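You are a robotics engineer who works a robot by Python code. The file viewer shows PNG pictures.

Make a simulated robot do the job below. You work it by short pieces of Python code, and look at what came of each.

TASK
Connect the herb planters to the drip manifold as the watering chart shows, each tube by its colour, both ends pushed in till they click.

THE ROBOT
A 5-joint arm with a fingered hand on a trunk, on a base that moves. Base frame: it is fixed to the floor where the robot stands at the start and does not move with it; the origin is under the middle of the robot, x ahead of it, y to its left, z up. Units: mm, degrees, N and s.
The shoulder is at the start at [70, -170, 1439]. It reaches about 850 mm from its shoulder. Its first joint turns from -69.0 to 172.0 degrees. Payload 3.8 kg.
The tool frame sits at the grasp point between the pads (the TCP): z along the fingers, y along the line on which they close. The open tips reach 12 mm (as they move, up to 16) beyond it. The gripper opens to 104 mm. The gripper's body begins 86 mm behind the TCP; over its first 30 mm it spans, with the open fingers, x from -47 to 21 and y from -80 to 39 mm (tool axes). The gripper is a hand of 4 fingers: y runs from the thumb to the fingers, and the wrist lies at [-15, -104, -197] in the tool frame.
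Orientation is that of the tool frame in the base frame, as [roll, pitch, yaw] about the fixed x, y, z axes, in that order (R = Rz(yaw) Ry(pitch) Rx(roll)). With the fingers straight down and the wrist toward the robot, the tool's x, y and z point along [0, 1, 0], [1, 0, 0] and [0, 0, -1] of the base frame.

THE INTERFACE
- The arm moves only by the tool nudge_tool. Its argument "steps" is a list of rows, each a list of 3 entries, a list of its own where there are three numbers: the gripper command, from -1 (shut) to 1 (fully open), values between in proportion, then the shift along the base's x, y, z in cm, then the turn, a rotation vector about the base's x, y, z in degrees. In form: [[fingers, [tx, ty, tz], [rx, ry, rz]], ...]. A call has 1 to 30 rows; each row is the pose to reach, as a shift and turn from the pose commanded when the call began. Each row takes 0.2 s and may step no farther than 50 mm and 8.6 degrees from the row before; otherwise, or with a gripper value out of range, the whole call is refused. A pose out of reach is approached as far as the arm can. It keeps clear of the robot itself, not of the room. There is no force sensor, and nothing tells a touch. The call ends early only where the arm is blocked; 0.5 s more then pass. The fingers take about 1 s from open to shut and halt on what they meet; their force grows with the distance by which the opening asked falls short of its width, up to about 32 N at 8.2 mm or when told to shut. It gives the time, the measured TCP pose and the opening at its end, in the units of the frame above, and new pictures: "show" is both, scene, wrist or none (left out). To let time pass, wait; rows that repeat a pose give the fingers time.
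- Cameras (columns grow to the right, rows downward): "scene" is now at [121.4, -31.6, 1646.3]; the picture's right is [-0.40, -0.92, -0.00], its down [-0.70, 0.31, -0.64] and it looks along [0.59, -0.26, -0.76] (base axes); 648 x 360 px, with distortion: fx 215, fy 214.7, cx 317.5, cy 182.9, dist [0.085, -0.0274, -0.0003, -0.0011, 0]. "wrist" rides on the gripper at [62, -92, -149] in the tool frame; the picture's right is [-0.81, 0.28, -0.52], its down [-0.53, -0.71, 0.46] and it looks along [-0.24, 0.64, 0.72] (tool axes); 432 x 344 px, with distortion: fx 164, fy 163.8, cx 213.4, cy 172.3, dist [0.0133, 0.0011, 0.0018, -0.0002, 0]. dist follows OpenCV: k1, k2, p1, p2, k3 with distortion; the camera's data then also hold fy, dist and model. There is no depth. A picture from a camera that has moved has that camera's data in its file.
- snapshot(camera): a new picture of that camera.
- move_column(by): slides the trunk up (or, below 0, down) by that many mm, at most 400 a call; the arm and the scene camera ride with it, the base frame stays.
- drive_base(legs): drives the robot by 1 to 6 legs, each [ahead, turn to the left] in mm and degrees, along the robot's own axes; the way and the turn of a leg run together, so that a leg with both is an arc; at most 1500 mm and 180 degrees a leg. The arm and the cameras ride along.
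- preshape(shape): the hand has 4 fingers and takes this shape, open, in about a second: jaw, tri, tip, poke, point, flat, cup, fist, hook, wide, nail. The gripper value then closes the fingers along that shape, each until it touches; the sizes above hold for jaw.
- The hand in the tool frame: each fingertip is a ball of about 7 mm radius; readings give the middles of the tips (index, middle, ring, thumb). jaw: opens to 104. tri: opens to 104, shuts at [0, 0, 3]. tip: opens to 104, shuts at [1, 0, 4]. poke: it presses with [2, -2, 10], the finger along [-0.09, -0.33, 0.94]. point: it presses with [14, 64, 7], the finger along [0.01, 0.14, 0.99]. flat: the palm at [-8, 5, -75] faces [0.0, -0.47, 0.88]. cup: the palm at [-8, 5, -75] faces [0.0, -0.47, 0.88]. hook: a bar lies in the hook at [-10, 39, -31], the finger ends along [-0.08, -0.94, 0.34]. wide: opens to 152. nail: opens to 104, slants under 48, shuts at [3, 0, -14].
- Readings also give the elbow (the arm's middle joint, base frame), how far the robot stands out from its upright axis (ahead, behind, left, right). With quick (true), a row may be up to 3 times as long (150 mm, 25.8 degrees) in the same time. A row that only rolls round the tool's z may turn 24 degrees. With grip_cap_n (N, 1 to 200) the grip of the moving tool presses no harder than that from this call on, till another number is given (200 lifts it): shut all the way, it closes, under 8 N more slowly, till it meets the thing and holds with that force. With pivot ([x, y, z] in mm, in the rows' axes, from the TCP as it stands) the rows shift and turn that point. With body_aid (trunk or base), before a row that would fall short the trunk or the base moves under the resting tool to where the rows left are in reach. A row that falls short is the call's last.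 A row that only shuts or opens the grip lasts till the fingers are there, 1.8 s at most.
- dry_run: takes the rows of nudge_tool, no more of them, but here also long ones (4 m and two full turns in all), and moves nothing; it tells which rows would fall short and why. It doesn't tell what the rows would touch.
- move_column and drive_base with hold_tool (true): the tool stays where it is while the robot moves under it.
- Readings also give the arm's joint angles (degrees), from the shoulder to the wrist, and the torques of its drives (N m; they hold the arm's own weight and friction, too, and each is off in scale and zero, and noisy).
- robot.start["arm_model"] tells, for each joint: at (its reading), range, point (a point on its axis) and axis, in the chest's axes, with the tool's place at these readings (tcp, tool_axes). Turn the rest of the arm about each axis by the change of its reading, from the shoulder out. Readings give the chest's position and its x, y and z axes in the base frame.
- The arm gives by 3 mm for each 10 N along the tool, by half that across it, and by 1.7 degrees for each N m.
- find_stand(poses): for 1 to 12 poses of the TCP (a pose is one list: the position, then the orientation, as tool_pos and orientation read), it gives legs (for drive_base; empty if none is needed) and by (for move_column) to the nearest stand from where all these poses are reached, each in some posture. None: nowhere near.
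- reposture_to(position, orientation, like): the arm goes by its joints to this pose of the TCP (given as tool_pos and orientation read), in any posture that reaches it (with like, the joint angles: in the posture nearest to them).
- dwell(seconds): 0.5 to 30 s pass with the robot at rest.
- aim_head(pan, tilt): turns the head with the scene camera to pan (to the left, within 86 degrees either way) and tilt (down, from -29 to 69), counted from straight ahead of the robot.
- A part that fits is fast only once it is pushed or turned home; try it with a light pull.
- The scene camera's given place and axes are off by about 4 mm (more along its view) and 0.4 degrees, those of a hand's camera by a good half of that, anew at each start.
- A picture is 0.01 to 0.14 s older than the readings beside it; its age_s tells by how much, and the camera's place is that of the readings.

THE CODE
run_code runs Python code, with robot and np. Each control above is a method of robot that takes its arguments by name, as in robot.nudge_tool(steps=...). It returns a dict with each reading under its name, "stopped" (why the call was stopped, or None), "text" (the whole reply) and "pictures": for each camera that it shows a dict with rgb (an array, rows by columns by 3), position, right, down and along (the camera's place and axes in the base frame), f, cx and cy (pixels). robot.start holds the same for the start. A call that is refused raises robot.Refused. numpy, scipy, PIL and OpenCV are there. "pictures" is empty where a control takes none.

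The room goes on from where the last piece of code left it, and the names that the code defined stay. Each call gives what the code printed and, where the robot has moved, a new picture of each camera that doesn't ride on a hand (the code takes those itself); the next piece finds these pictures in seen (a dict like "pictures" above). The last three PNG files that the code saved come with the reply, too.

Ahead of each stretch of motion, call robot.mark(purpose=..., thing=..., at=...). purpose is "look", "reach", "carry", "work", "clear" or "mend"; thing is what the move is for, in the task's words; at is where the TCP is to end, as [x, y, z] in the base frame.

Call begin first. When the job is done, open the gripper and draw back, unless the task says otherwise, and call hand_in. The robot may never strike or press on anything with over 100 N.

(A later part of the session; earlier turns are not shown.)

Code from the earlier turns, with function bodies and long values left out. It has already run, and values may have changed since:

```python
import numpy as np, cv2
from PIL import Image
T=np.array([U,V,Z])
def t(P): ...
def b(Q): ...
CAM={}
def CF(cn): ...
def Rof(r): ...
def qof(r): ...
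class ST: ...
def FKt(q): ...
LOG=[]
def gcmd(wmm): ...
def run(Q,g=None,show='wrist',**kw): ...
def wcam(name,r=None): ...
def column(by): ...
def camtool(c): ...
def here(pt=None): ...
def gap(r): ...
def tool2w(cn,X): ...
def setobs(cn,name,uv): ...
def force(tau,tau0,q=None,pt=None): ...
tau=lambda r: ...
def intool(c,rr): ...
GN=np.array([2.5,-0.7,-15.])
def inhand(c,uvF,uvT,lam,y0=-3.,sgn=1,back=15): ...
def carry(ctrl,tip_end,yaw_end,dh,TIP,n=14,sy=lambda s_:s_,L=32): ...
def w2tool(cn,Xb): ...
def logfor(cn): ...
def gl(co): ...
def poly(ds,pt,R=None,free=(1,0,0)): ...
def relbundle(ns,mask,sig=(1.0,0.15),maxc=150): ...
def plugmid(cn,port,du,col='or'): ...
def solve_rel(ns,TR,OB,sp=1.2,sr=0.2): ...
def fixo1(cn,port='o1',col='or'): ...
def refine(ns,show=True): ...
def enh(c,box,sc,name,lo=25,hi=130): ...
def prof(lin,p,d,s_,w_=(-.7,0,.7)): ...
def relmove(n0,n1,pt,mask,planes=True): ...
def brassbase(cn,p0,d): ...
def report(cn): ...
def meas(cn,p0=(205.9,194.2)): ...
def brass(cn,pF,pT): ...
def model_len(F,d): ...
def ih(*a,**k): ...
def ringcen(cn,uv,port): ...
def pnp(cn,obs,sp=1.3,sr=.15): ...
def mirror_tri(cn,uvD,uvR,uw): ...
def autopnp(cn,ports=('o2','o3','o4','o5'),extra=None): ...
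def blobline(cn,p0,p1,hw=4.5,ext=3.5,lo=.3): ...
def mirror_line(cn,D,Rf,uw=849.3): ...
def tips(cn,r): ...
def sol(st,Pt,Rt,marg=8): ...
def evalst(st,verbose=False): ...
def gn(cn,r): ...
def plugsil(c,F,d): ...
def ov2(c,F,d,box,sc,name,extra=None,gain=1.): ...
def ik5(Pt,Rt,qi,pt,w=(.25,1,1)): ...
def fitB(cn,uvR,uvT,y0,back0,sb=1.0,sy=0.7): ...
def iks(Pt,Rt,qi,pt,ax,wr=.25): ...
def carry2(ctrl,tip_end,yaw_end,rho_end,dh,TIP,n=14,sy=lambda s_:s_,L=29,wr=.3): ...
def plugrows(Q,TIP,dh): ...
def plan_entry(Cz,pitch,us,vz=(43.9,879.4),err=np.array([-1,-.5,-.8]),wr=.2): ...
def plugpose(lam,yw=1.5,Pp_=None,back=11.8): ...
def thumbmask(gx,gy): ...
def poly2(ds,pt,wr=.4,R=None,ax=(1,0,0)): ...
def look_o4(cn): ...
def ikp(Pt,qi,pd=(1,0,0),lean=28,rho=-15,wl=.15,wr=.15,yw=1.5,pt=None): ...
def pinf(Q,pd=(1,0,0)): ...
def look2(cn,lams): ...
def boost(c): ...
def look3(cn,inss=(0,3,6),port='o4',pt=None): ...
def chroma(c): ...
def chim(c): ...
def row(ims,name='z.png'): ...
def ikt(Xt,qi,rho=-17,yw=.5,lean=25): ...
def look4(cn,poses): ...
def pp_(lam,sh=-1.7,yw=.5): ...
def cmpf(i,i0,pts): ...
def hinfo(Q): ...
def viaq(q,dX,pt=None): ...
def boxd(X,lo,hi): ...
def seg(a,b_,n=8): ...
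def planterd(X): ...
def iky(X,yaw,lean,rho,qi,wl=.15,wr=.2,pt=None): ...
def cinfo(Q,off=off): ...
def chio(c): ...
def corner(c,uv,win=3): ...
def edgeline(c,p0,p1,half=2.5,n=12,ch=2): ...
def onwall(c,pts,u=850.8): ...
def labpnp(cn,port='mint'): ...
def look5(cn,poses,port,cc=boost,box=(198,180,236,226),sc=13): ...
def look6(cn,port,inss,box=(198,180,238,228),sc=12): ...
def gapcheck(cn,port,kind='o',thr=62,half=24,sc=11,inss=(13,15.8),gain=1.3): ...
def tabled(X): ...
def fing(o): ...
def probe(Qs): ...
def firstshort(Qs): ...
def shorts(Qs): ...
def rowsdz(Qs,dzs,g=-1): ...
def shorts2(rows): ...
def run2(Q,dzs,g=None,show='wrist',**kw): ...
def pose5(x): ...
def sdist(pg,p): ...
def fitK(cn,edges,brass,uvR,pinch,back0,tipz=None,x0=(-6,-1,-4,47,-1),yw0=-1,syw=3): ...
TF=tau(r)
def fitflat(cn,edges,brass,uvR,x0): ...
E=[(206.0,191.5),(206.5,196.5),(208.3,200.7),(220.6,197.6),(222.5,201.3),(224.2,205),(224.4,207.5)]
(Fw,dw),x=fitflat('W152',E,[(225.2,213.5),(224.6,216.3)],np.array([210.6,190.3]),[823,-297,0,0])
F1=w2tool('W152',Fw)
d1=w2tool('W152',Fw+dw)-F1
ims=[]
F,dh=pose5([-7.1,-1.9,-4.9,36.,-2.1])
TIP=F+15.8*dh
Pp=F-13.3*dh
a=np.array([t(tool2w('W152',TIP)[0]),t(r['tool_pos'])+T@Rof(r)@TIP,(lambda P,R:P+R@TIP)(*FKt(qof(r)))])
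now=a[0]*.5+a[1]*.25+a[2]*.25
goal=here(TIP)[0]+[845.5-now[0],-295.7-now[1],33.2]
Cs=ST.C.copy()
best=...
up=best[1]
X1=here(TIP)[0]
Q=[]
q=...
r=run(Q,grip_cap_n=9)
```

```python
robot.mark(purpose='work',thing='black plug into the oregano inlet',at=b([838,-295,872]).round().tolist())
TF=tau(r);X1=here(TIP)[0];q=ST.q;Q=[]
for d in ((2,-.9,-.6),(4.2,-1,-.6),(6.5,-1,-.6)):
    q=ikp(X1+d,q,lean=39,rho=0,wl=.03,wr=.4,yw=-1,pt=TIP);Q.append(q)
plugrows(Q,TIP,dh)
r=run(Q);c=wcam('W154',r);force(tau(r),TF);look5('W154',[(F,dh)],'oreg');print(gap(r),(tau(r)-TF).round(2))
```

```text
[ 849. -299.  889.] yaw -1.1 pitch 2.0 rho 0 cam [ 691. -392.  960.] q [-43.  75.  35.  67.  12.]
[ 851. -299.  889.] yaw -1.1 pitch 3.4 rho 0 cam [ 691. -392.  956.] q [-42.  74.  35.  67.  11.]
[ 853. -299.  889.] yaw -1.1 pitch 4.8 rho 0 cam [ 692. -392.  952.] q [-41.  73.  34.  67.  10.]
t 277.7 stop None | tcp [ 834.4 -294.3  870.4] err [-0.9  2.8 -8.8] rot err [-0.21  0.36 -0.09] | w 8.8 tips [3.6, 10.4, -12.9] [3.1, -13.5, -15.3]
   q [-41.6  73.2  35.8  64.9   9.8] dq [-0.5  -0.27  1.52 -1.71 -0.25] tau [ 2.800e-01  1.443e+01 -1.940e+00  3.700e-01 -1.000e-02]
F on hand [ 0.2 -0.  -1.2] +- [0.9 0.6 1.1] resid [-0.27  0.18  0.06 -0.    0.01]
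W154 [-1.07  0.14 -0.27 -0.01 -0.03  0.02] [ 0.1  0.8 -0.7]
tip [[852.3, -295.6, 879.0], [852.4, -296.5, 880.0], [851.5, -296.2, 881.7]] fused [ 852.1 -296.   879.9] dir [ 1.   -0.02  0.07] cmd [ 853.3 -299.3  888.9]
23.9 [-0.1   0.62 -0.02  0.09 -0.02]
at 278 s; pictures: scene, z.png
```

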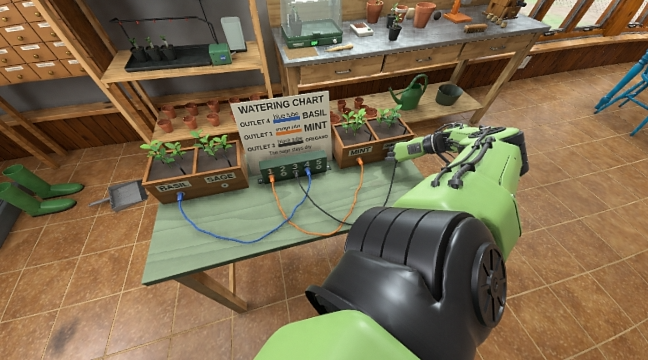

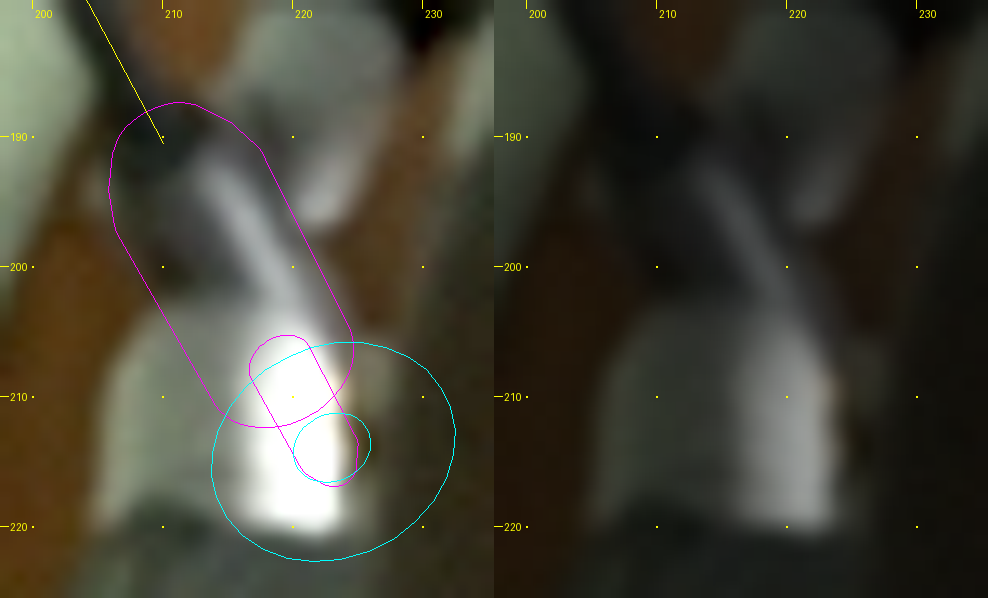

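```python
X0=here(Pp)[0];q=ST.q;Q=[]
for d in ((1.8,0,1.),(4,-.2,1.7),(6.2,-.4,2.1),(8.2,-.5,2.3)):
    q=ikp(X0+d,q,lean=44,rho=0,wl=.03,wr=.4,yw=-1);Q.append(q)
pinf(Q)
r=run(Q,grip_cap_n=12);c=wcam('W155',r);force(tau(r),TF,pt=Pp);look6('W155','oreg',(6,9,12));print(gap(r),(tau(r)-TF).round(2))
```

```text
[ 826.1 -298.7  887.5] skew -1.0 lean 41.4 rho -0.0 mid [ 806. -300.  930.] ring [ 812. -301.  947.] cam [ 693. -392.  951.] q [-40.6  73.3  34.   66.7   9.7]
[ 828.3 -298.9  888.2] skew -1.0 lean 42.3 rho -0.0 mid [ 807. -300.  930.] ring [ 813. -301.  947.] cam [ 694. -393.  950.] q [-39.9  73.   33.6  66.8   8.9]
[ 830.5 -299.1  888.6] skew -1.0 lean 43.4 rho -0.0 mid [ 809. -301.  930.] ring [ 814. -301.  947.] cam [ 695. -393.  948.] q [-39.   72.7  33.2  66.8   8. ]
[ 832.5 -299.2  888.8] skew -1.0 lean 44.5 rho 0.0 mid [ 810. -301.  930.] ring [ 815. -301.  947.] cam [ 696. -393.  945.] q [-38.2  72.3  32.7  66.9   7.1]
t 279.0 stop None | tcp [ 840.6 -292.3  873.7] err [-3.4  5.3 -8.6] rot err [-0.    0.36 -0.1 ] | w 8.6 tips [3.6, 10.3, -13.6] [3.1, -13.5, -15.3]
   q [-38.7  72.   34.2  65.4   7.1] dq [-0.48 -0.28  1.46 -1.48 -0.05] tau [ 1.16 16.9  -2.07 -0.53 -0.12]
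F on hand [-6.2  1.2 -0.1] +- [0.9 0.6 1.1] resid [-0.88  0.66  0.27 -0.02  0.07]
W155 [-0.19 -0.03 -0.02  0.   -0.01  0.  ] [ 0.   0.1 -0.1]
GN tcp/cam/joints [[828.4, -293.2, 882.7], [830.3, -294.5, 881.7], [829.9, -294.8, 884.5]] mean [ 829.5 -294.2  883. ] cmd [ 831.7 -298.5  891.2]
23.8 [ 0.78  3.09 -0.15 -0.81 -0.13]
at 279 s; pictures: scene, z.png
```

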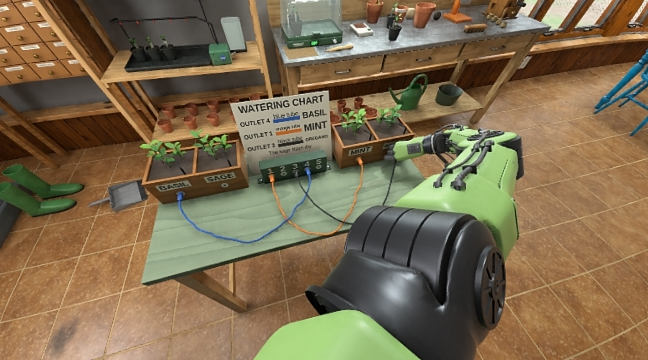

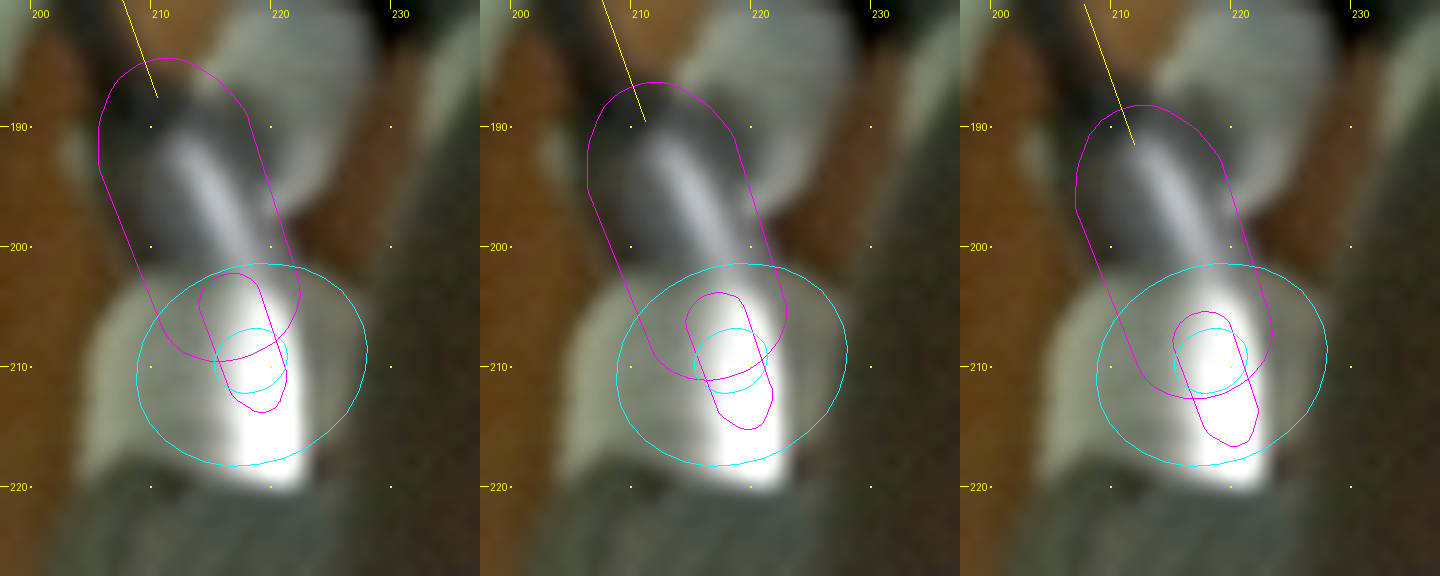

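```python
import inspect
print(ST.q, ST.C)
print(here(GN), here(Pp), GN, Pp)
```

```text
[-38.21735304  72.27789633  32.74005075  66.88049875   7.14868825] [ 245.2   48.2 1273.1]
(array([ 831.70022841, -298.50589183,  891.21097154]), array([[-7.13666067e-01, -1.74364662e-02,  7.00269058e-01],
       [-1.25001959e-02,  9.99847970e-01,  1.21565422e-02],
       [-7.00374564e-01, -7.77887405e-05, -7.13775528e-01]])) (array([ 832.49202177, -299.20502053,  888.77079662]), array([[-7.13666067e-01, -1.74364662e-02,  7.00269058e-01],
       [-1.25001959e-02,  9.99847970e-01,  1.21565422e-02],
       [-7.00374564e-01, -7.77887405e-05, -7.13775528e-01]])) [  2.5  -0.7 -15. ] [  3.65269959  -1.41263867 -12.71229354]
at 279 s; pictures: none, as the robot has not moved
```

```python
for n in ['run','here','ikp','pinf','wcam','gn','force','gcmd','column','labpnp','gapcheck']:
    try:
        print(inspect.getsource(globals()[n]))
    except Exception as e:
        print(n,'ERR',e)
cn=wcam('W156')
look6(cn,'oreg',(6,9,12))
```

```text
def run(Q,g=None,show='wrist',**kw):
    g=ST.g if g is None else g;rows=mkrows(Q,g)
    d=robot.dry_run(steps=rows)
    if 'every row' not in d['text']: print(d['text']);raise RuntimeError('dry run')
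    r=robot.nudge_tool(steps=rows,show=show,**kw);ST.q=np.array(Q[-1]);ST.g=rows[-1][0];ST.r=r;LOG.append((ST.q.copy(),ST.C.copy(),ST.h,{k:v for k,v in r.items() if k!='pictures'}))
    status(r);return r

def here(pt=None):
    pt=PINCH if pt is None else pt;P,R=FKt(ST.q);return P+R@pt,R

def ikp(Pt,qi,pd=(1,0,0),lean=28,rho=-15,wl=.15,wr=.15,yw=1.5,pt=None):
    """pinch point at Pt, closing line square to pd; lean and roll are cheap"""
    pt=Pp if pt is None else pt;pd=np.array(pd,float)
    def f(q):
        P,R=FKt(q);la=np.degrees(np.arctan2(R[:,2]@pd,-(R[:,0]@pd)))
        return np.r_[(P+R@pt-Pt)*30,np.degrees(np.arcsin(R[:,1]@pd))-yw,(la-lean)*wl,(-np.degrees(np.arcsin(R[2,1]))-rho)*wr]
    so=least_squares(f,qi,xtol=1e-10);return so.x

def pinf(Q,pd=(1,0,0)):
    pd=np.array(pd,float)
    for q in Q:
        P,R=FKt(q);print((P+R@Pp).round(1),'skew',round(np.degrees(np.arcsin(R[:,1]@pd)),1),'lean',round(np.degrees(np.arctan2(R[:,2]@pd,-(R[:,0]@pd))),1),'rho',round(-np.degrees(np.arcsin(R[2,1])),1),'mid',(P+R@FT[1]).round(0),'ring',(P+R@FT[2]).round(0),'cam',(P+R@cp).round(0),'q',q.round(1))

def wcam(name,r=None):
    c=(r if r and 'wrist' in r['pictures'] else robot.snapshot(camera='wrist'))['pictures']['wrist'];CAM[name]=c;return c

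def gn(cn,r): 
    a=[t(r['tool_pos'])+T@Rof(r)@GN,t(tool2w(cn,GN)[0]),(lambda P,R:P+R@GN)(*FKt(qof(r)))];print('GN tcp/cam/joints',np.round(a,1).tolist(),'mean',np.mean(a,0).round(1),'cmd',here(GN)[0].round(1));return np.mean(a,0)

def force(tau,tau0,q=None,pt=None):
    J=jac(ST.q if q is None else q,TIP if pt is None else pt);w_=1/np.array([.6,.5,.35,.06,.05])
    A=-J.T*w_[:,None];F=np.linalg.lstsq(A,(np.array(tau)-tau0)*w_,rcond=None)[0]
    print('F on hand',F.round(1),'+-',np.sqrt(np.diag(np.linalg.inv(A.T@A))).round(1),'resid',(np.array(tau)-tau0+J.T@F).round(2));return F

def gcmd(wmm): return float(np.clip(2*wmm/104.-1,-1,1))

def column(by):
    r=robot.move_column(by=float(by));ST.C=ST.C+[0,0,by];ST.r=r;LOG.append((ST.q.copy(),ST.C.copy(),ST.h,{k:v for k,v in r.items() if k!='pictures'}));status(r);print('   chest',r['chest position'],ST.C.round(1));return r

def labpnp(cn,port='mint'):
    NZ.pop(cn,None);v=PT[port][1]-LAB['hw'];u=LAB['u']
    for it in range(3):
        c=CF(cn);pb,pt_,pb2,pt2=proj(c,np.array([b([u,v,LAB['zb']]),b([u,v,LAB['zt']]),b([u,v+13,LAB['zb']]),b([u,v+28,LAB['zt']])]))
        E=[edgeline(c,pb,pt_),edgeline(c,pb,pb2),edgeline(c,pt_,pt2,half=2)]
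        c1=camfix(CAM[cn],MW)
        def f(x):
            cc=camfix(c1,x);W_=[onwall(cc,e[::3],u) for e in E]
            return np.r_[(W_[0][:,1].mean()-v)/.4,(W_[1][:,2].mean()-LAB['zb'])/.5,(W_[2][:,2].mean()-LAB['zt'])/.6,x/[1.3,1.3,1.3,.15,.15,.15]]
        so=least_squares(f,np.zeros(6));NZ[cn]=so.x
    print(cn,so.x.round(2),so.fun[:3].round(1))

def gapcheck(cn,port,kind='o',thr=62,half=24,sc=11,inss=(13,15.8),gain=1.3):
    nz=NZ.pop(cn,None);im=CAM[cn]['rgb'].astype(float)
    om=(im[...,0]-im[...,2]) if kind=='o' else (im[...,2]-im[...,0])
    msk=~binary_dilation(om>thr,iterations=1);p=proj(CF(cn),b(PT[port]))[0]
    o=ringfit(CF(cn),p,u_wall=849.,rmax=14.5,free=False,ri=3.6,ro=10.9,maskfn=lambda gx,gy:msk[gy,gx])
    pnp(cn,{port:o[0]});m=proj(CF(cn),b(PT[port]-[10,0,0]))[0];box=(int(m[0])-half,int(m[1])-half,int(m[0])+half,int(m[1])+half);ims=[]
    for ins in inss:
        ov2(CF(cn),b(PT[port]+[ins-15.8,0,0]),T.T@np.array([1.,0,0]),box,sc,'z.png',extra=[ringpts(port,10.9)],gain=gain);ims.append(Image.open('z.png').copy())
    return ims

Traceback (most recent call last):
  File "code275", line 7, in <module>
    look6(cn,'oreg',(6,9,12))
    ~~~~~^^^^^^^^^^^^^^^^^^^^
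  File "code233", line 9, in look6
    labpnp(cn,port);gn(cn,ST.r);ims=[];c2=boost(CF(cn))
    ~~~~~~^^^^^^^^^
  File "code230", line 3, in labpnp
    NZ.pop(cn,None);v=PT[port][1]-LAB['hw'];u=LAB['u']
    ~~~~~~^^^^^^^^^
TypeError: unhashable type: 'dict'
at 279 s; pictures: none, as the robot has not moved
```

```python
cn='W156'
look6(cn,'oreg',(6,9,12))
Image.fromarray(CAM[cn]['rgb']).resize((1296,1032),Image.BICUBIC).save('w.png')
```

```text
W156 [-0.25 -0.06 -0.04  0.   -0.01  0.  ] [ 0.   0.2 -0.2]
GN tcp/cam/joints [[828.4, -293.2, 882.7], [830.2, -294.5, 881.7], [829.9, -294.8, 884.5]] mean [ 829.5 -294.2  883. ] cmd [ 831.7 -298.5  891.2]
at 279 s; pictures: z.png, w.png
```

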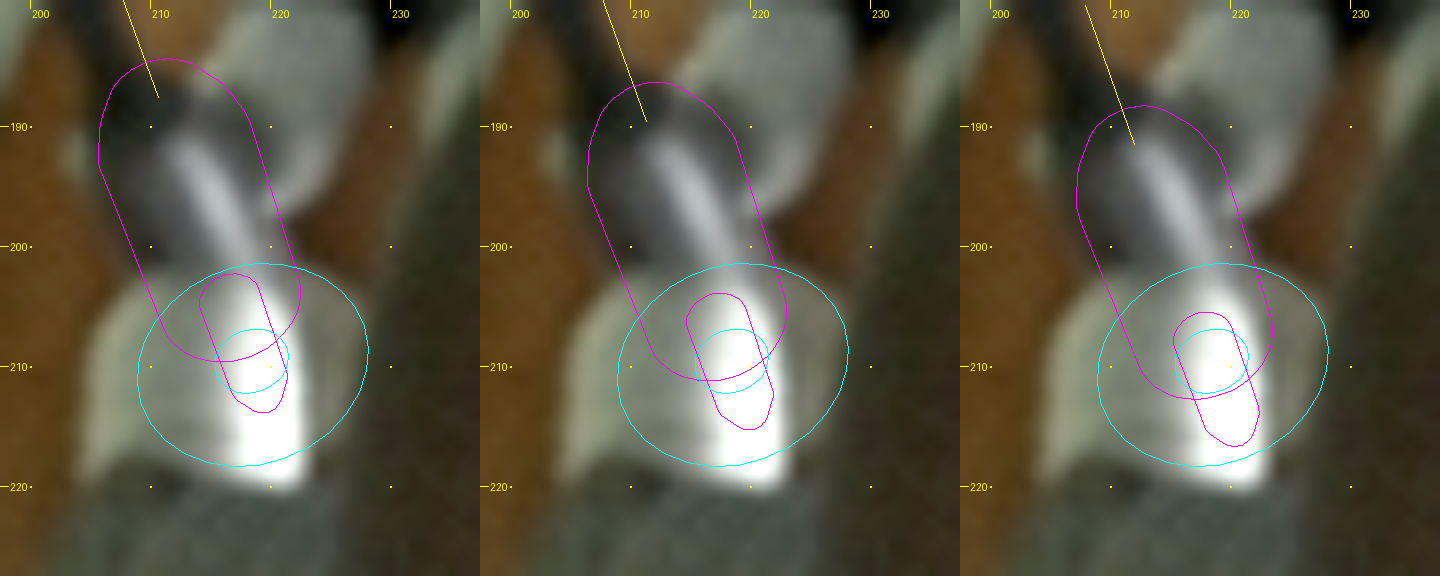

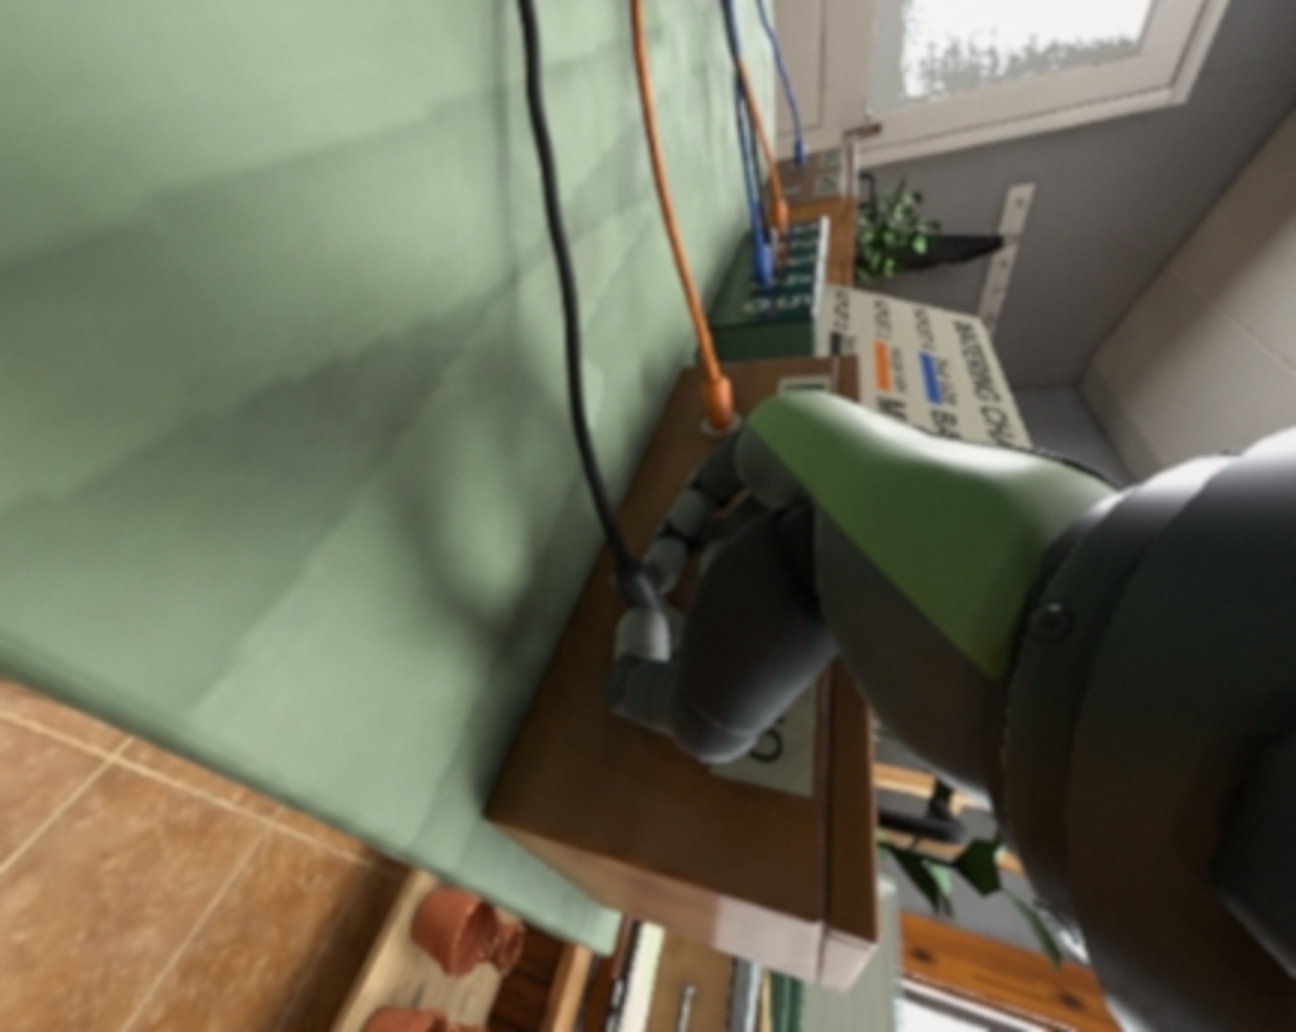

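```python
print(len(LOG))
for i,(q,C,h,r) in list(enumerate(LOG))[-42:]:
    sv=(ST.q.copy(),ST.C.copy(),ST.h);ST.C=C;ST.h=h
    P,R=FKt(q);cmd=P+R@GN
    a=t(r['tool_pos'])+T@Rof(r)@GN;P2,R2=FKt(qof(r));j=P2+R2@GN
    ST.q,ST.C,ST.h=sv
    print(i,round(r['time'],1) if 'time' in r else '', 'cmd',cmd.round(1),'act',((a+j)/2).round(1),'err',((a+j)/2-cmd).round(1),'gap',round(gap(r),1),'lean',round(np.degrees(np.arctan2(R[0,2],-R[0,0])),1),'yw',round(np.degrees(np.arcsin(R[0,1])),1),np.round(tau(r),2))
```

```text
183
141  cmd [ 836.4 -375.9  919.7] act [ 832.8 -375.2  916.7] err [-3.6  0.7 -3. ] gap 23.5 lean 162.2 yw 74.8 [-0.69 13.12 -2.72 -0.14  0.03]
142  cmd [ 816.  -159.6  872.8] act [ 812.8 -157.8  869.8] err [-3.2  1.8 -3. ] gap 21.1 lean 37.5 yw 0.0 [ 1.580e+00  1.187e+01  9.000e-02  2.800e-01 -1.000e-02]
143  cmd [ 806.  -160.4  881.2] act [ 803.9 -157.5  878.9] err [-2.1  2.9 -2.3] gap 23.2 lean 30.0 yw 0.0 [ 1.94 11.61 -0.41  0.31  0.03]
144  cmd [ 806.  -160.4  859.2] act [ 804.  -157.6  857. ] err [-2.   2.8 -2.2] gap 22.4 lean 30.0 yw 0.0 [ 1.87 10.89 -0.3   0.23 -0.02]
145  cmd [ 816.  -160.4  850.2] act [ 812.3 -157.2  848.3] err [-3.7  3.2 -1.9] gap 16.6 lean 37.8 yw 0.0 [ 0.76 11.32 -0.68 -0.24  0.02]
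146  cmd [ 816.  -160.4  851.4] act [ 813.  -158.1  848.5] err [-3.   2.3 -2.9] gap 32.6 lean 37.3 yw 0.0 [ 0.51 11.84 -0.19  0.08  0.02]
147  cmd [ 816.  -159.2  851.4] act [ 813.9 -156.7  849.8] err [-2.1  2.5 -1.6] gap 27.5 lean 37.3 yw 0.0 [ 0.58 11.78 -0.46 -0.03  0.06]
148  cmd [ 816.  -159.2  853.6] act [ 812.8 -156.5  849.6] err [-3.2  2.7 -4. ] gap 24.9 lean 36.3 yw -0.0 [1.290e+00 1.256e+01 1.200e-01 3.400e-01 1.000e-02]
149  cmd [ 816.  -159.2  879.1] act [ 814.  -156.5  875.6] err [-2.   2.7 -3.5] gap 24.9 lean 36.3 yw -0.0 [ 1.72 12.79 -0.48  0.42  0.06]
150  cmd [ 819.1 -161.7  884.4] act [ 816.7 -158.4  881.4] err [-2.3  3.3 -2.9] gap 24.0 lean 36.4 yw -1.0 [ 1.260e+00  1.206e+01 -5.000e-02  2.400e-01  1.000e-02]
151  cmd [ 825.3 -162.3  883.3] act [ 822.8 -158.9  880.5] err [-2.5  3.4 -2.8] gap 24.0 lean 39.5 yw -1.0 [ 1.91 12.3  -0.36  0.32 -0.05]
152  cmd [ 833.9 -163.6  885.4] act [ 829.7 -161.   881.2] err [-4.2  2.6 -4.2] gap 24.0 lean 42.2 yw -1.0 [ 2.38 14.13 -0.71  0.08 -0.05]
153  cmd [ 817.2 -161.9  882.8] act [ 815.8 -160.2  880.3] err [-1.4  1.7 -2.5] gap 35.4 lean 35.3 yw -0.0 [ 1.82 12.65 -0.34  0.41  0.09]
154  cmd [ 816.4 -161.6  882.3] act [ 813.9 -159.4  879.4] err [-2.5  2.2 -2.9] gap 22.5 lean 35.2 yw -0.0 [ 1.78 12.28 -0.57 -0.03 -0.05]
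155  cmd [ 831.4 -162.6  884.1] act [ 822.  -161.7  874.1] err [ -9.4   0.9 -10. ] gap 9.4 lean 43.5 yw -2.5 [13.03 25.97 -2.33 -0.85 -0.71]
156  cmd [ 822.9 -161.6  878.1] act [ 821.6 -160.   875.1] err [-1.3  1.6 -3. ] gap 41.9 lean 40.1 yw -0.5 [ 0.6  13.15 -0.11  0.34  0.06]
157  cmd [ 822.9 -161.6  928.1] act [ 820.9 -159.4  925.2] err [-2.   2.2 -2.9] gap 41.9 lean 40.1 yw -0.5 [ 1.67 13.12 -0.28  0.41  0.04]
158  cmd [ 820.7 -161.2  931.1] act [ 819.7 -159.3  927.6] err [-1.   1.9 -3.5] gap 31.2 lean 37.4 yw -0.0 [ 1.130e+00  1.193e+01 -5.000e-02  3.600e-01 -1.000e-02]
159  cmd [ 820.7 -161.2  884.8] act [ 820.4 -158.7  881.9] err [-0.3  2.5 -2.9] gap 37.2 lean 37.4 yw -0.0 [ 8.8e-01  1.2e+01  3.0e-01  2.4e-01 -1.0e-02]
160  cmd [ 819.7 -161.8  885.8] act [ 817.9 -159.7  883.3] err [-1.8  2.1 -2.5] gap 24.0 lean 36.6 yw -0.0 [ 1.27 12.85 -0.64 -0.08 -0.06]
161  cmd [ 829.7 -162.4  888.8] act [ 825.  -160.2  883.7] err [-4.7  2.2 -5.1] gap 24.4 lean 41.1 yw -1.5 [ 5.65 18.15 -2.51 -1.   -0.42]
162  cmd [ 821.2 -161.8  885.3] act [ 820.9 -159.   882.9] err [-0.3  2.8 -2.4] gap 39.9 lean 37.4 yw -0.0 [ 1.62 12.82 -0.21  0.31  0.03]
163  cmd [ 821.2 -161.8  931.3] act [ 819.9 -158.9  928.7] err [-1.3  2.9 -2.6] gap 39.9 lean 37.4 yw -0.0 [ 1.51 12.84 -0.49  0.41  0.05]
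164  cmd [ 715.  -392.5  934.3] act [ 714.4 -388.9  931. ] err [-0.6  3.6 -3.3] gap 39.9 lean 174.3 yw 79.6 [-4.37 13.64 -2.06  0.04 -0.05]
165  cmd [ 707.6 -395.6  934.4] act [ 706.5 -392.9  932.1] err [-1.2  2.8 -2.3] gap 54.4 lean -180.0 yw 82.5 [-4.14 13.23 -2.11  0.03 -0.02]
166  cmd [ 707.6 -395.6  856.4] act [ 706.5 -393.1  854.9] err [-1.1  2.6 -1.5] gap 54.4 lean -180.0 yw 82.5 [-4.17 12.32 -2.08  0.07 -0.05]
167  cmd [ 710.6 -393.9  875.2] act [ 709.9 -390.4  872. ] err [-0.7  3.6 -3.3] gap 42.2 lean -119.5 yw 85.0 [-3.350e+00  1.238e+01 -2.470e+00  1.000e-02  1.000e-02]
168  cmd [ 710.6 -393.9  833.2] act [ 709.5 -390.7  830. ] err [-1.1  3.3 -3.2] gap 38.3 lean -119.5 yw 85.0 [-3.070e+00  1.139e+01 -2.250e+00  1.000e-02 -3.000e-02]
169  cmd [ 710.6 -393.9  833.2] act [ 709.5 -390.6  829.6] err [-1.1  3.4 -3.7] gap 23.9 lean -119.5 yw 85.0 [-3.36 11.98 -2.71  0.15  0.02]
170  cmd [ 710.6 -393.9  847.6] act [ 709.7 -390.8  845. ] err [-1.   3.2 -2.6] gap 23.4 lean -119.5 yw 85.0 [-3.78e+00  1.24e+01 -2.81e+00  2.10e-01  1.00e-02]
171  cmd [ 810.  -298.   882.6] act [ 808.4 -295.6  873.3] err [-1.6  2.5 -9.3] gap 22.9 lean 36.5 yw -0.0 [-0.89 13.55 -1.71  0.27  0.03]
172  cmd [ 810.  -298.   859.3] act [ 808.  -294.5  850.1] err [-2.   3.5 -9.2] gap 23.6 lean 36.5 yw -0.0 [-0.51 13.   -1.39  0.19 -0.04]
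173  cmd [ 810.  -298.   887.3] act [ 808.6 -294.8  878.5] err [-1.4  3.2 -8.8] gap 23.6 lean 36.5 yw -0.0 [ 0.22 14.21 -2.06  0.4   0.09]
174  cmd [ 817.8 -298.1  894.6] act [ 816.  -295.9  885.3] err [-1.8  2.2 -9.4] gap 21.0 lean 39.0 yw -1.0 [ 0.34 13.87 -1.55  0.25  0.  ]
175  cmd [ 810.5 -298.5  887.3] act [ 808.3 -295.7  878.2] err [-2.2  2.8 -9.1] gap 23.7 lean 36.8 yw 0.0 [-4.400e-01  1.363e+01 -1.420e+00  2.400e-01 -1.000e-02]
176  cmd [ 810.5 -298.5  858.8] act [ 808.2 -296.2  849.6] err [-2.3  2.3 -9.2] gap 23.6 lean 36.8 yw 0.0 [-0.81 14.16 -0.94  0.31  0.08]
177  cmd [ 810.5 -298.5  858.8] act [ 809.3 -295.5  849.6] err [-1.2  3.  -9.2] gap 38.0 lean 36.8 yw 0.0 [ 0.04 13.54 -1.57  0.35  0.  ]
178  cmd [ 810.5 -299.7  858. ] act [ 809.3 -297.1  849.9] err [-1.2  2.6 -8.1] gap 24.6 lean 37.6 yw 0.0 [-0.46 13.69 -1.84  0.32  0.06]
179  cmd [ 810.5 -299.7  878. ] act [ 809.2 -296.9  869.7] err [-1.3  2.8 -8.3] gap 24.6 lean 37.6 yw 0.0 [-0.16 14.17 -1.94  0.4   0.04]
180  cmd [ 817.3 -297.   891.9] act [ 816.  -293.2  884.1] err [-1.2  3.8 -7.9] gap 23.9 lean 36.2 yw -1.0 [ 3.800e-01  1.381e+01 -1.920e+00  2.800e-01  1.000e-02]
181  cmd [ 823.7 -298.   889. ] act [ 822.4 -295.   881.1] err [-1.3  3.  -7.9] gap 23.9 lean 40.8 yw -1.0 [ 2.800e-01  1.443e+01 -1.940e+00  3.700e-01 -1.000e-02]
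182  cmd [ 831.7 -298.5  891.2] act [ 829.1 -294.   883.6] err [-2.6  4.5 -7.6] gap 23.8 lean 44.5 yw -1.0 [ 1.16 16.9  -2.07 -0.53 -0.12]
at 279 s; pictures: none, as the robot has not moved
```

```python
robot.mark(purpose='reach',thing='rear shoulder of the black plug at the oregano inlet',at=b([815,-295.6,881]).round().tolist())
P0=here(Pp)[0]
qa=ikp(P0+[-2,.5,-.8],ST.q,lean=43.5,rho=0,wl=.03,wr=.4,yw=-1)
G0=(lambda P,R:P+R@GN)(*FKt(qa))
G1=np.array([815.8,-298.4,889.8])
Q=[qa,qa,qa];g=[-1,gcmd(21),gcmd(21)]
q=qa
for s in (.3,.7,1):
    q=ikp(G0+(G1-G0)*s,q,lean=43.5-8*s,rho=0,wl=.03,wr=.4,yw=-1+s,pt=GN);Q.append(q);g.append(gcmd(21))
pinf(Q)
```

```text
[ 830.5 -298.7  888. ] skew -1.0 lean 43.5 rho -0.0 mid [ 809. -300.  930.] ring [ 814. -301.  947.] cam [ 695. -392.  947.] q [-39.   72.6  33.3  66.7   7.9]
[ 830.5 -298.7  888. ] skew -1.0 lean 43.5 rho -0.0 mid [ 809. -300.  930.] ring [ 814. -301.  947.] cam [ 695. -392.  947.] q [-39.   72.6  33.3  66.7   7.9]
[ 830.5 -298.7  888. ] skew -1.0 lean 43.5 rho -0.0 mid [ 809. -300.  930.] ring [ 814. -301.  947.] cam [ 695. -392.  947.] q [-39.   72.6  33.3  66.7   7.9]
[ 826.2 -298.8  887.8] skew -0.7 lean 40.8 rho -0.0 mid [ 806. -300.  930.] ring [ 812. -301.  947.] cam [ 694. -392.  953.] q [-41.   73.6  34.2  66.4  10.4]
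[ 820.5 -299.   887.5] skew -0.3 lean 37.5 rho -0.0 mid [ 803. -300.  931.] ring [ 810. -301.  948.] cam [ 691. -391.  960.] q [-43.3  74.8  35.3  66.3  13.4]
[ 816.2 -299.1  887.3] skew -0.0 lean 35.2 rho -0.0 mid [ 801. -300.  932.] ring [ 808. -301.  948.] cam [ 689. -390.  965.] q [-44.9  75.6  35.9  66.3  15.4]
at 279 s; pictures: none, as the robot has not moved
```

```python
r=run(Q,g,grip_cap_n=22)
wcam('W157',r);look6('W157','oreg',(6,9,12));print(gap(r),tau(r))
```

```text
t 282.0 stop None | tcp [ 826.9 -294.1  870.1] err [ 0.4  3.6 -8.9] rot err [-0.49  0.02 -0.55] | w 21.5 tips [2.1, 17.9, -14.1] [1.8, -19.0, -16.1]
   q [-45.1  75.1  38.   63.4  15. ] dq [-0.23 -0.5   2.11 -2.9  -0.38] tau [ 0.17 13.92 -1.45  0.26  0.04]
W157 [-0.26 -0.25 -0.08  0.01 -0.01  0.01] [-0.   0.5 -0.5]
GN tcp/cam/joints [[816.2, -294.6, 880.9], [816.6, -293.9, 879.9], [815.4, -294.1, 879.8]] mean [ 816.1 -294.2  880.2] cmd [ 815.8 -298.4  889.8]
36.9 [ 0.17 13.92 -1.45  0.26  0.04]
at 282 s; pictures: scene, z.png
```

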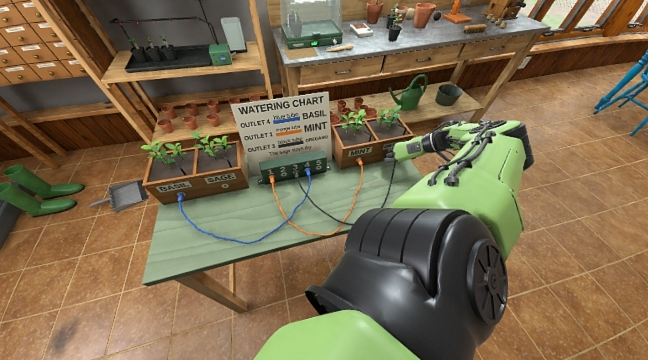

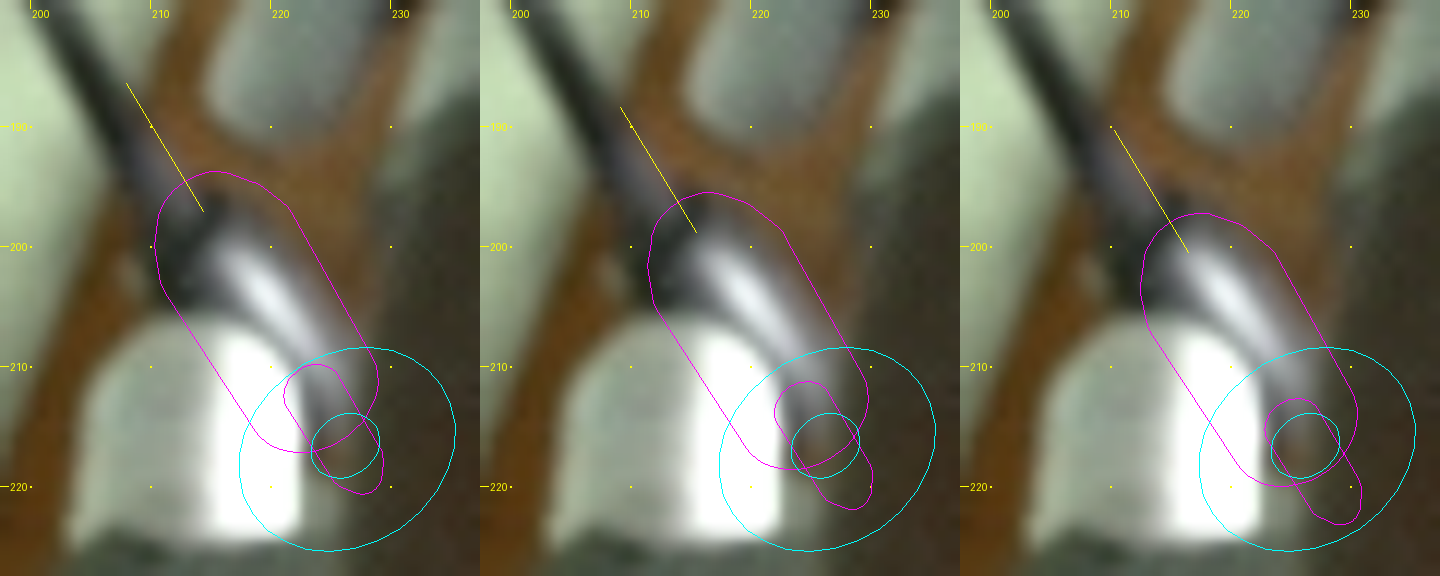

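```python
robot.mark(purpose='work',thing='black plug into the oregano inlet till it clicks',at=b([826,-295.6,881]).round().tolist())
G2=G1+[-.7,-1.3,2.0]
q=ikp(G2,ST.q,lean=35,rho=0,wl=.03,wr=.4,yw=0,pt=GN)
r=run([q,q],[gcmd(21),-1],grip_cap_n=21)
wcam('W158',r);look6('W158','oreg',(6,9,12));print(gap(r),tau(r))
```

```text
t 283.6 stop None | tcp [ 826.1 -295.5  873.2] err [ 0.4  3.5 -7.7] rot err [-0.5   0.01 -0.44] | w 6.3 tips [4.6, 10.1, -13.7] [3.2, -13.5, -14.6]
   q [-45.4  75.3  37.6  64.1  15.5] dq [-0.19 -0.6   2.   -2.69 -0.41] tau [-3.400e-01  1.261e+01 -2.480e+00 -1.000e-02  3.000e-02]
W158 [-0.04  0.11  0.07 -0.   -0.    0.  ] [ 0.  -0.2  0.2]
GN tcp/cam/joints [[815.5, -296.0, 884.1], [815.7, -295.1, 882.5], [813.9, -295.6, 881.5]] mean [ 815.  -295.6  882.7] cmd [ 815.1 -299.7  891.8]
23.6 [-3.400e-01  1.261e+01 -2.480e+00 -1.000e-02  3.000e-02]
at 284 s; pictures: scene, z.png
```

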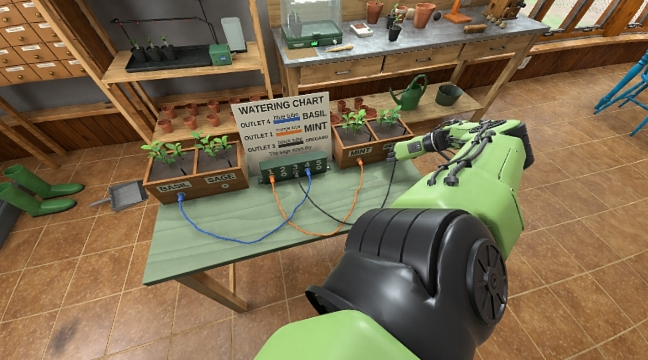

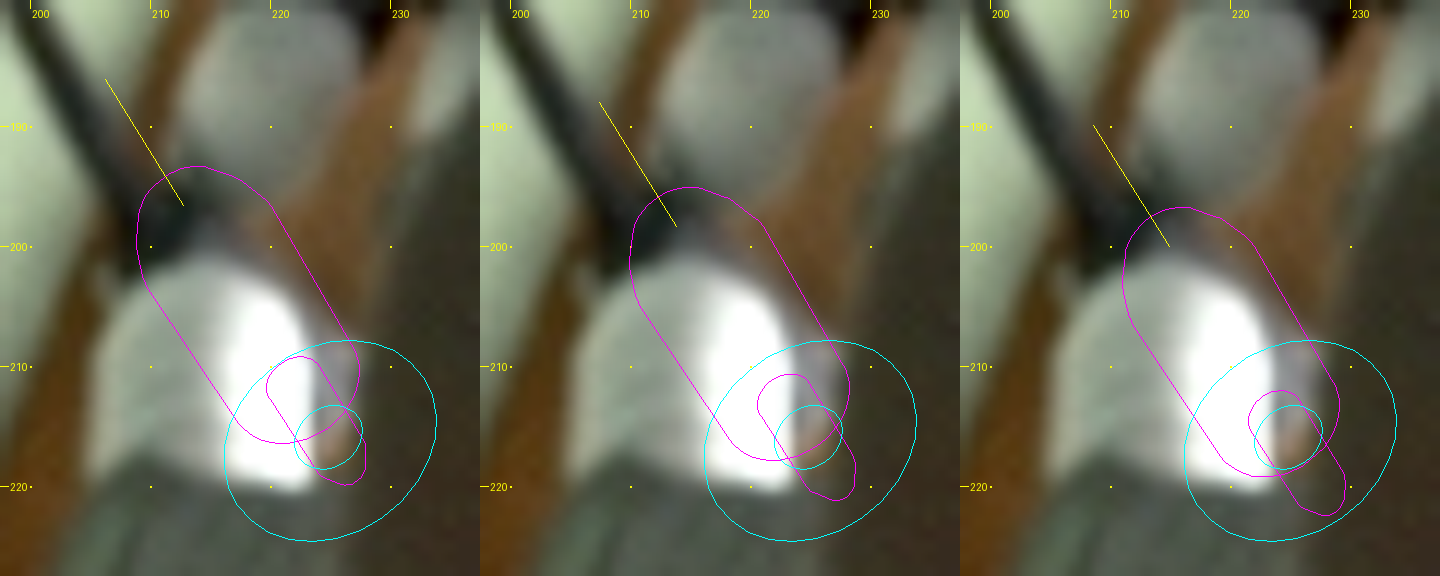

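```python
G3=G2+[14.5,-.7,3.0];q=ST.q;Q=[]
for s in (.2,.45,.7,.9,1,1):
    q=ikp(G2+(G3-G2)*s,q,lean=35+8*s,rho=0,wl=.03,wr=.4,yw=-2*s,pt=GN);Q.append(q)
pinf(Q[-1:])
r=run(Q,-1,grip_cap_n=26)
wcam('W159',r);look6('W159','oreg',(12,14,15.8));print(gap(r),tau(r));force(tau(r),np.array([0.3,14.0,-1.9,0.32,0]),pt=GN)
```

```text
[ 830.4 -301.1  892.4] skew -2.0 lean 44.9 rho 0.0 mid [ 808. -303.  934.] ring [ 812. -303.  951.] cam [ 696. -397.  948.] q [-38.2  72.3  31.8  68.6   6.4]
t 285.1 stop None | tcp [ 836.9 -295.9  878.6] err [-5.1  3.3 -7.3] rot err [-0.35  0.38 -0.55] | w 5.7 tips [4.0, 9.2, -14.3] [4.1, -12.8, -13.1]
   q [-38.6  71.5  33.4  66.4   6. ] dq [-0.39 -0.85  1.64 -2.15 -0.38] tau [ 1.34 16.58 -2.69 -1.68 -0.32]
W159 [-0.2  -0.6   0.07  0.02 -0.01  0.  ] [-0.1  0.5 -0.5]
GN tcp/cam/joints [[824.6, -296.9, 887.6], [824.2, -296.6, 886.3], [825.8, -297.7, 883.2]] mean [ 824.9 -297.1  885.7] cmd [ 829.6 -300.4  894.8]
22.0 [ 1.34 16.58 -2.69 -1.68 -0.32]
F on hand [-11.4   3.6   4.5] +- [0.9 0.6 1. ] resid [-0.84  0.27  0.21 -0.   -0.02]
at 285 s; pictures: scene, z.png
```

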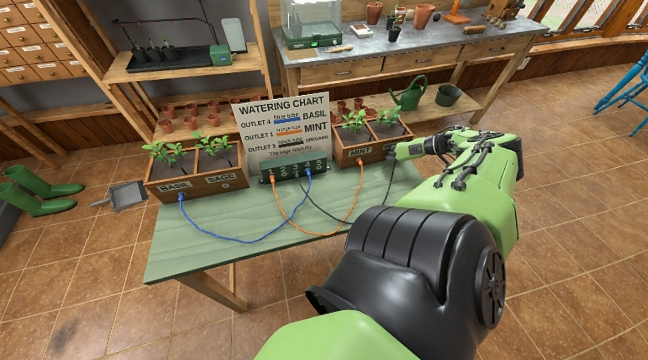

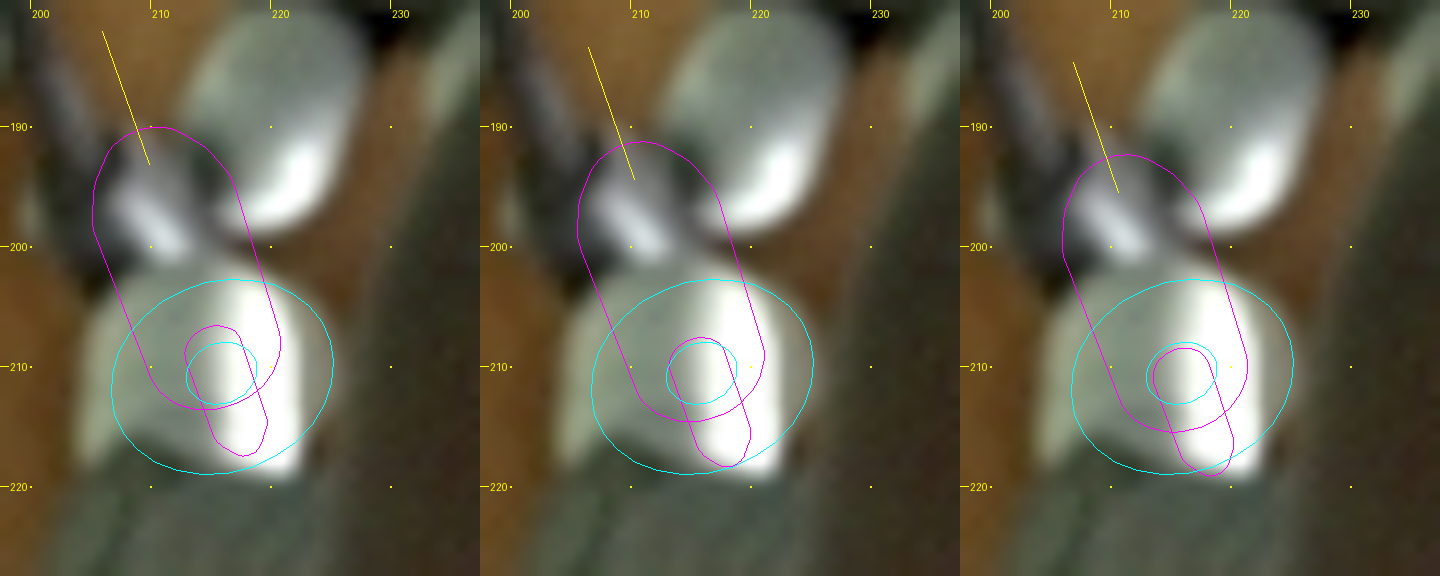

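```python
ims=[]
for cn in ('W158','W159'):
    im=boost(CF(cn))['rgb'][170:230,180:240]
    ims.append(Image.fromarray(np.asarray(im).astype(np.uint8)).resize((720,720),Image.BICUBIC))
row(ims)
```

```text
at 285 s; pictures: z.png
```

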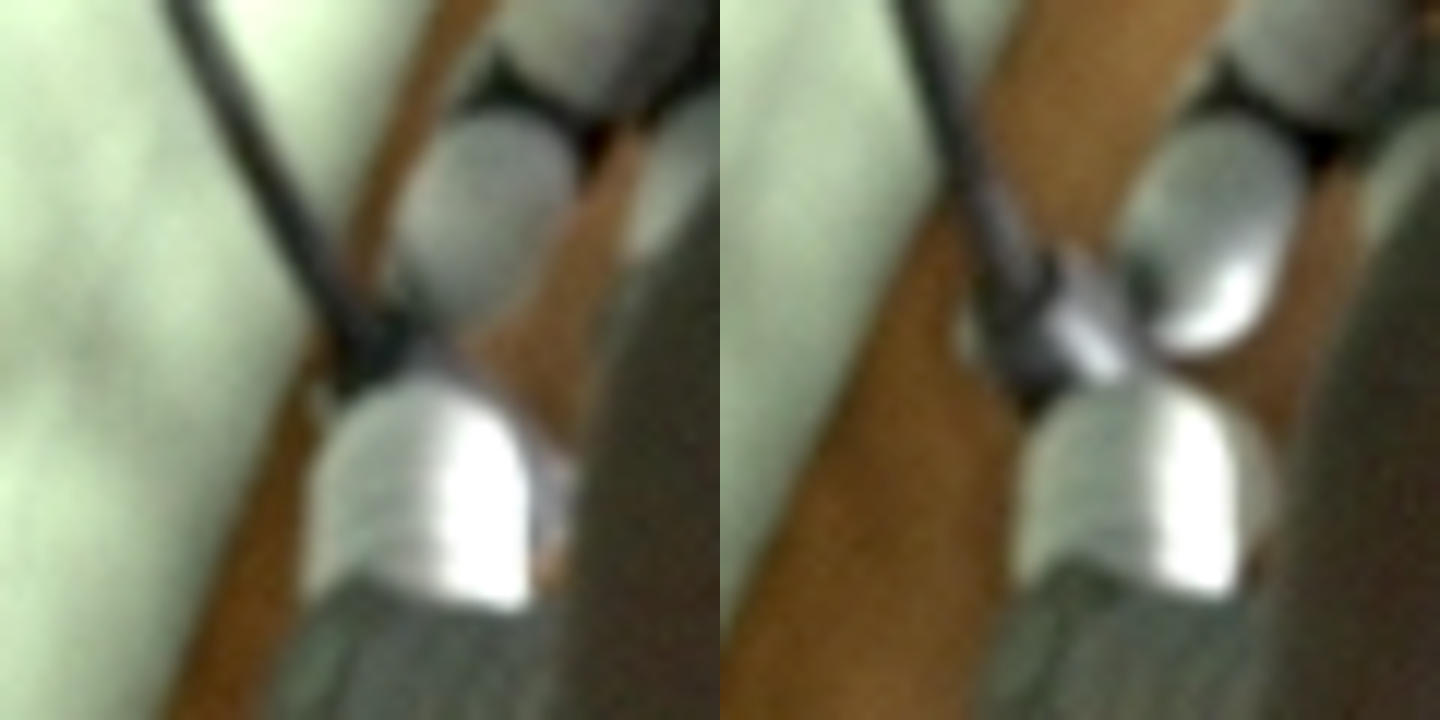

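```python
robot.mark(purpose='mend',thing='black plug at the oregano inlet: take its shoulder lower',at=b([816,-295.6,880.5]).round().tolist())
Ga=np.array([825.,-299.6,894.]);qa=ikp(Ga,ST.q,lean=42,rho=0,wl=.03,wr=.4,yw=-1,pt=GN)
G4=np.array([816.,-299.4,890.])
Q=[qa,qa];g=[-1,gcmd(21)];q=qa
for s in (.4,.8,1):
    q=ikp(Ga+(G4-Ga)*s,q,lean=42-7*s,rho=0,wl=.03,wr=.4,yw=-1+s,pt=GN);Q.append(q);g.append(gcmd(21))
r=run(Q,g,grip_cap_n=22)
wcam('W160',r);look6('W160','oreg',(9,12,15.8));print(gap(r),tau(r))
```

```text
t 287.4 stop None | tcp [ 824.9 -295.6  870.6] err [-1.8  3.1 -8.7] rot err [-0.57  0.2  -0.31] | w 21.6 tips [2.2, 17.8, -12.6] [2.6, -18.8, -15.3]
   q [-45.   74.9  37.4  64.1  14.7] dq [-0.4  -0.51  1.82 -2.35 -0.33] tau [-4.000e-01  1.378e+01 -1.580e+00  2.700e-01  1.000e-02]
W160 [-0.6   0.17 -0.04 -0.01 -0.02  0.01] [ 0.1  0.2 -0.1]
GN tcp/cam/joints [[814.2, -296.2, 881.4], [815.0, -295.7, 880.4], [813.7, -296.2, 880.4]] mean [ 814.3 -296.   880.7] cmd [ 816.  -299.4  890. ]
36.6 [-4.000e-01  1.378e+01 -1.580e+00  2.700e-01  1.000e-02]
at 287 s; pictures: scene, z.png
```

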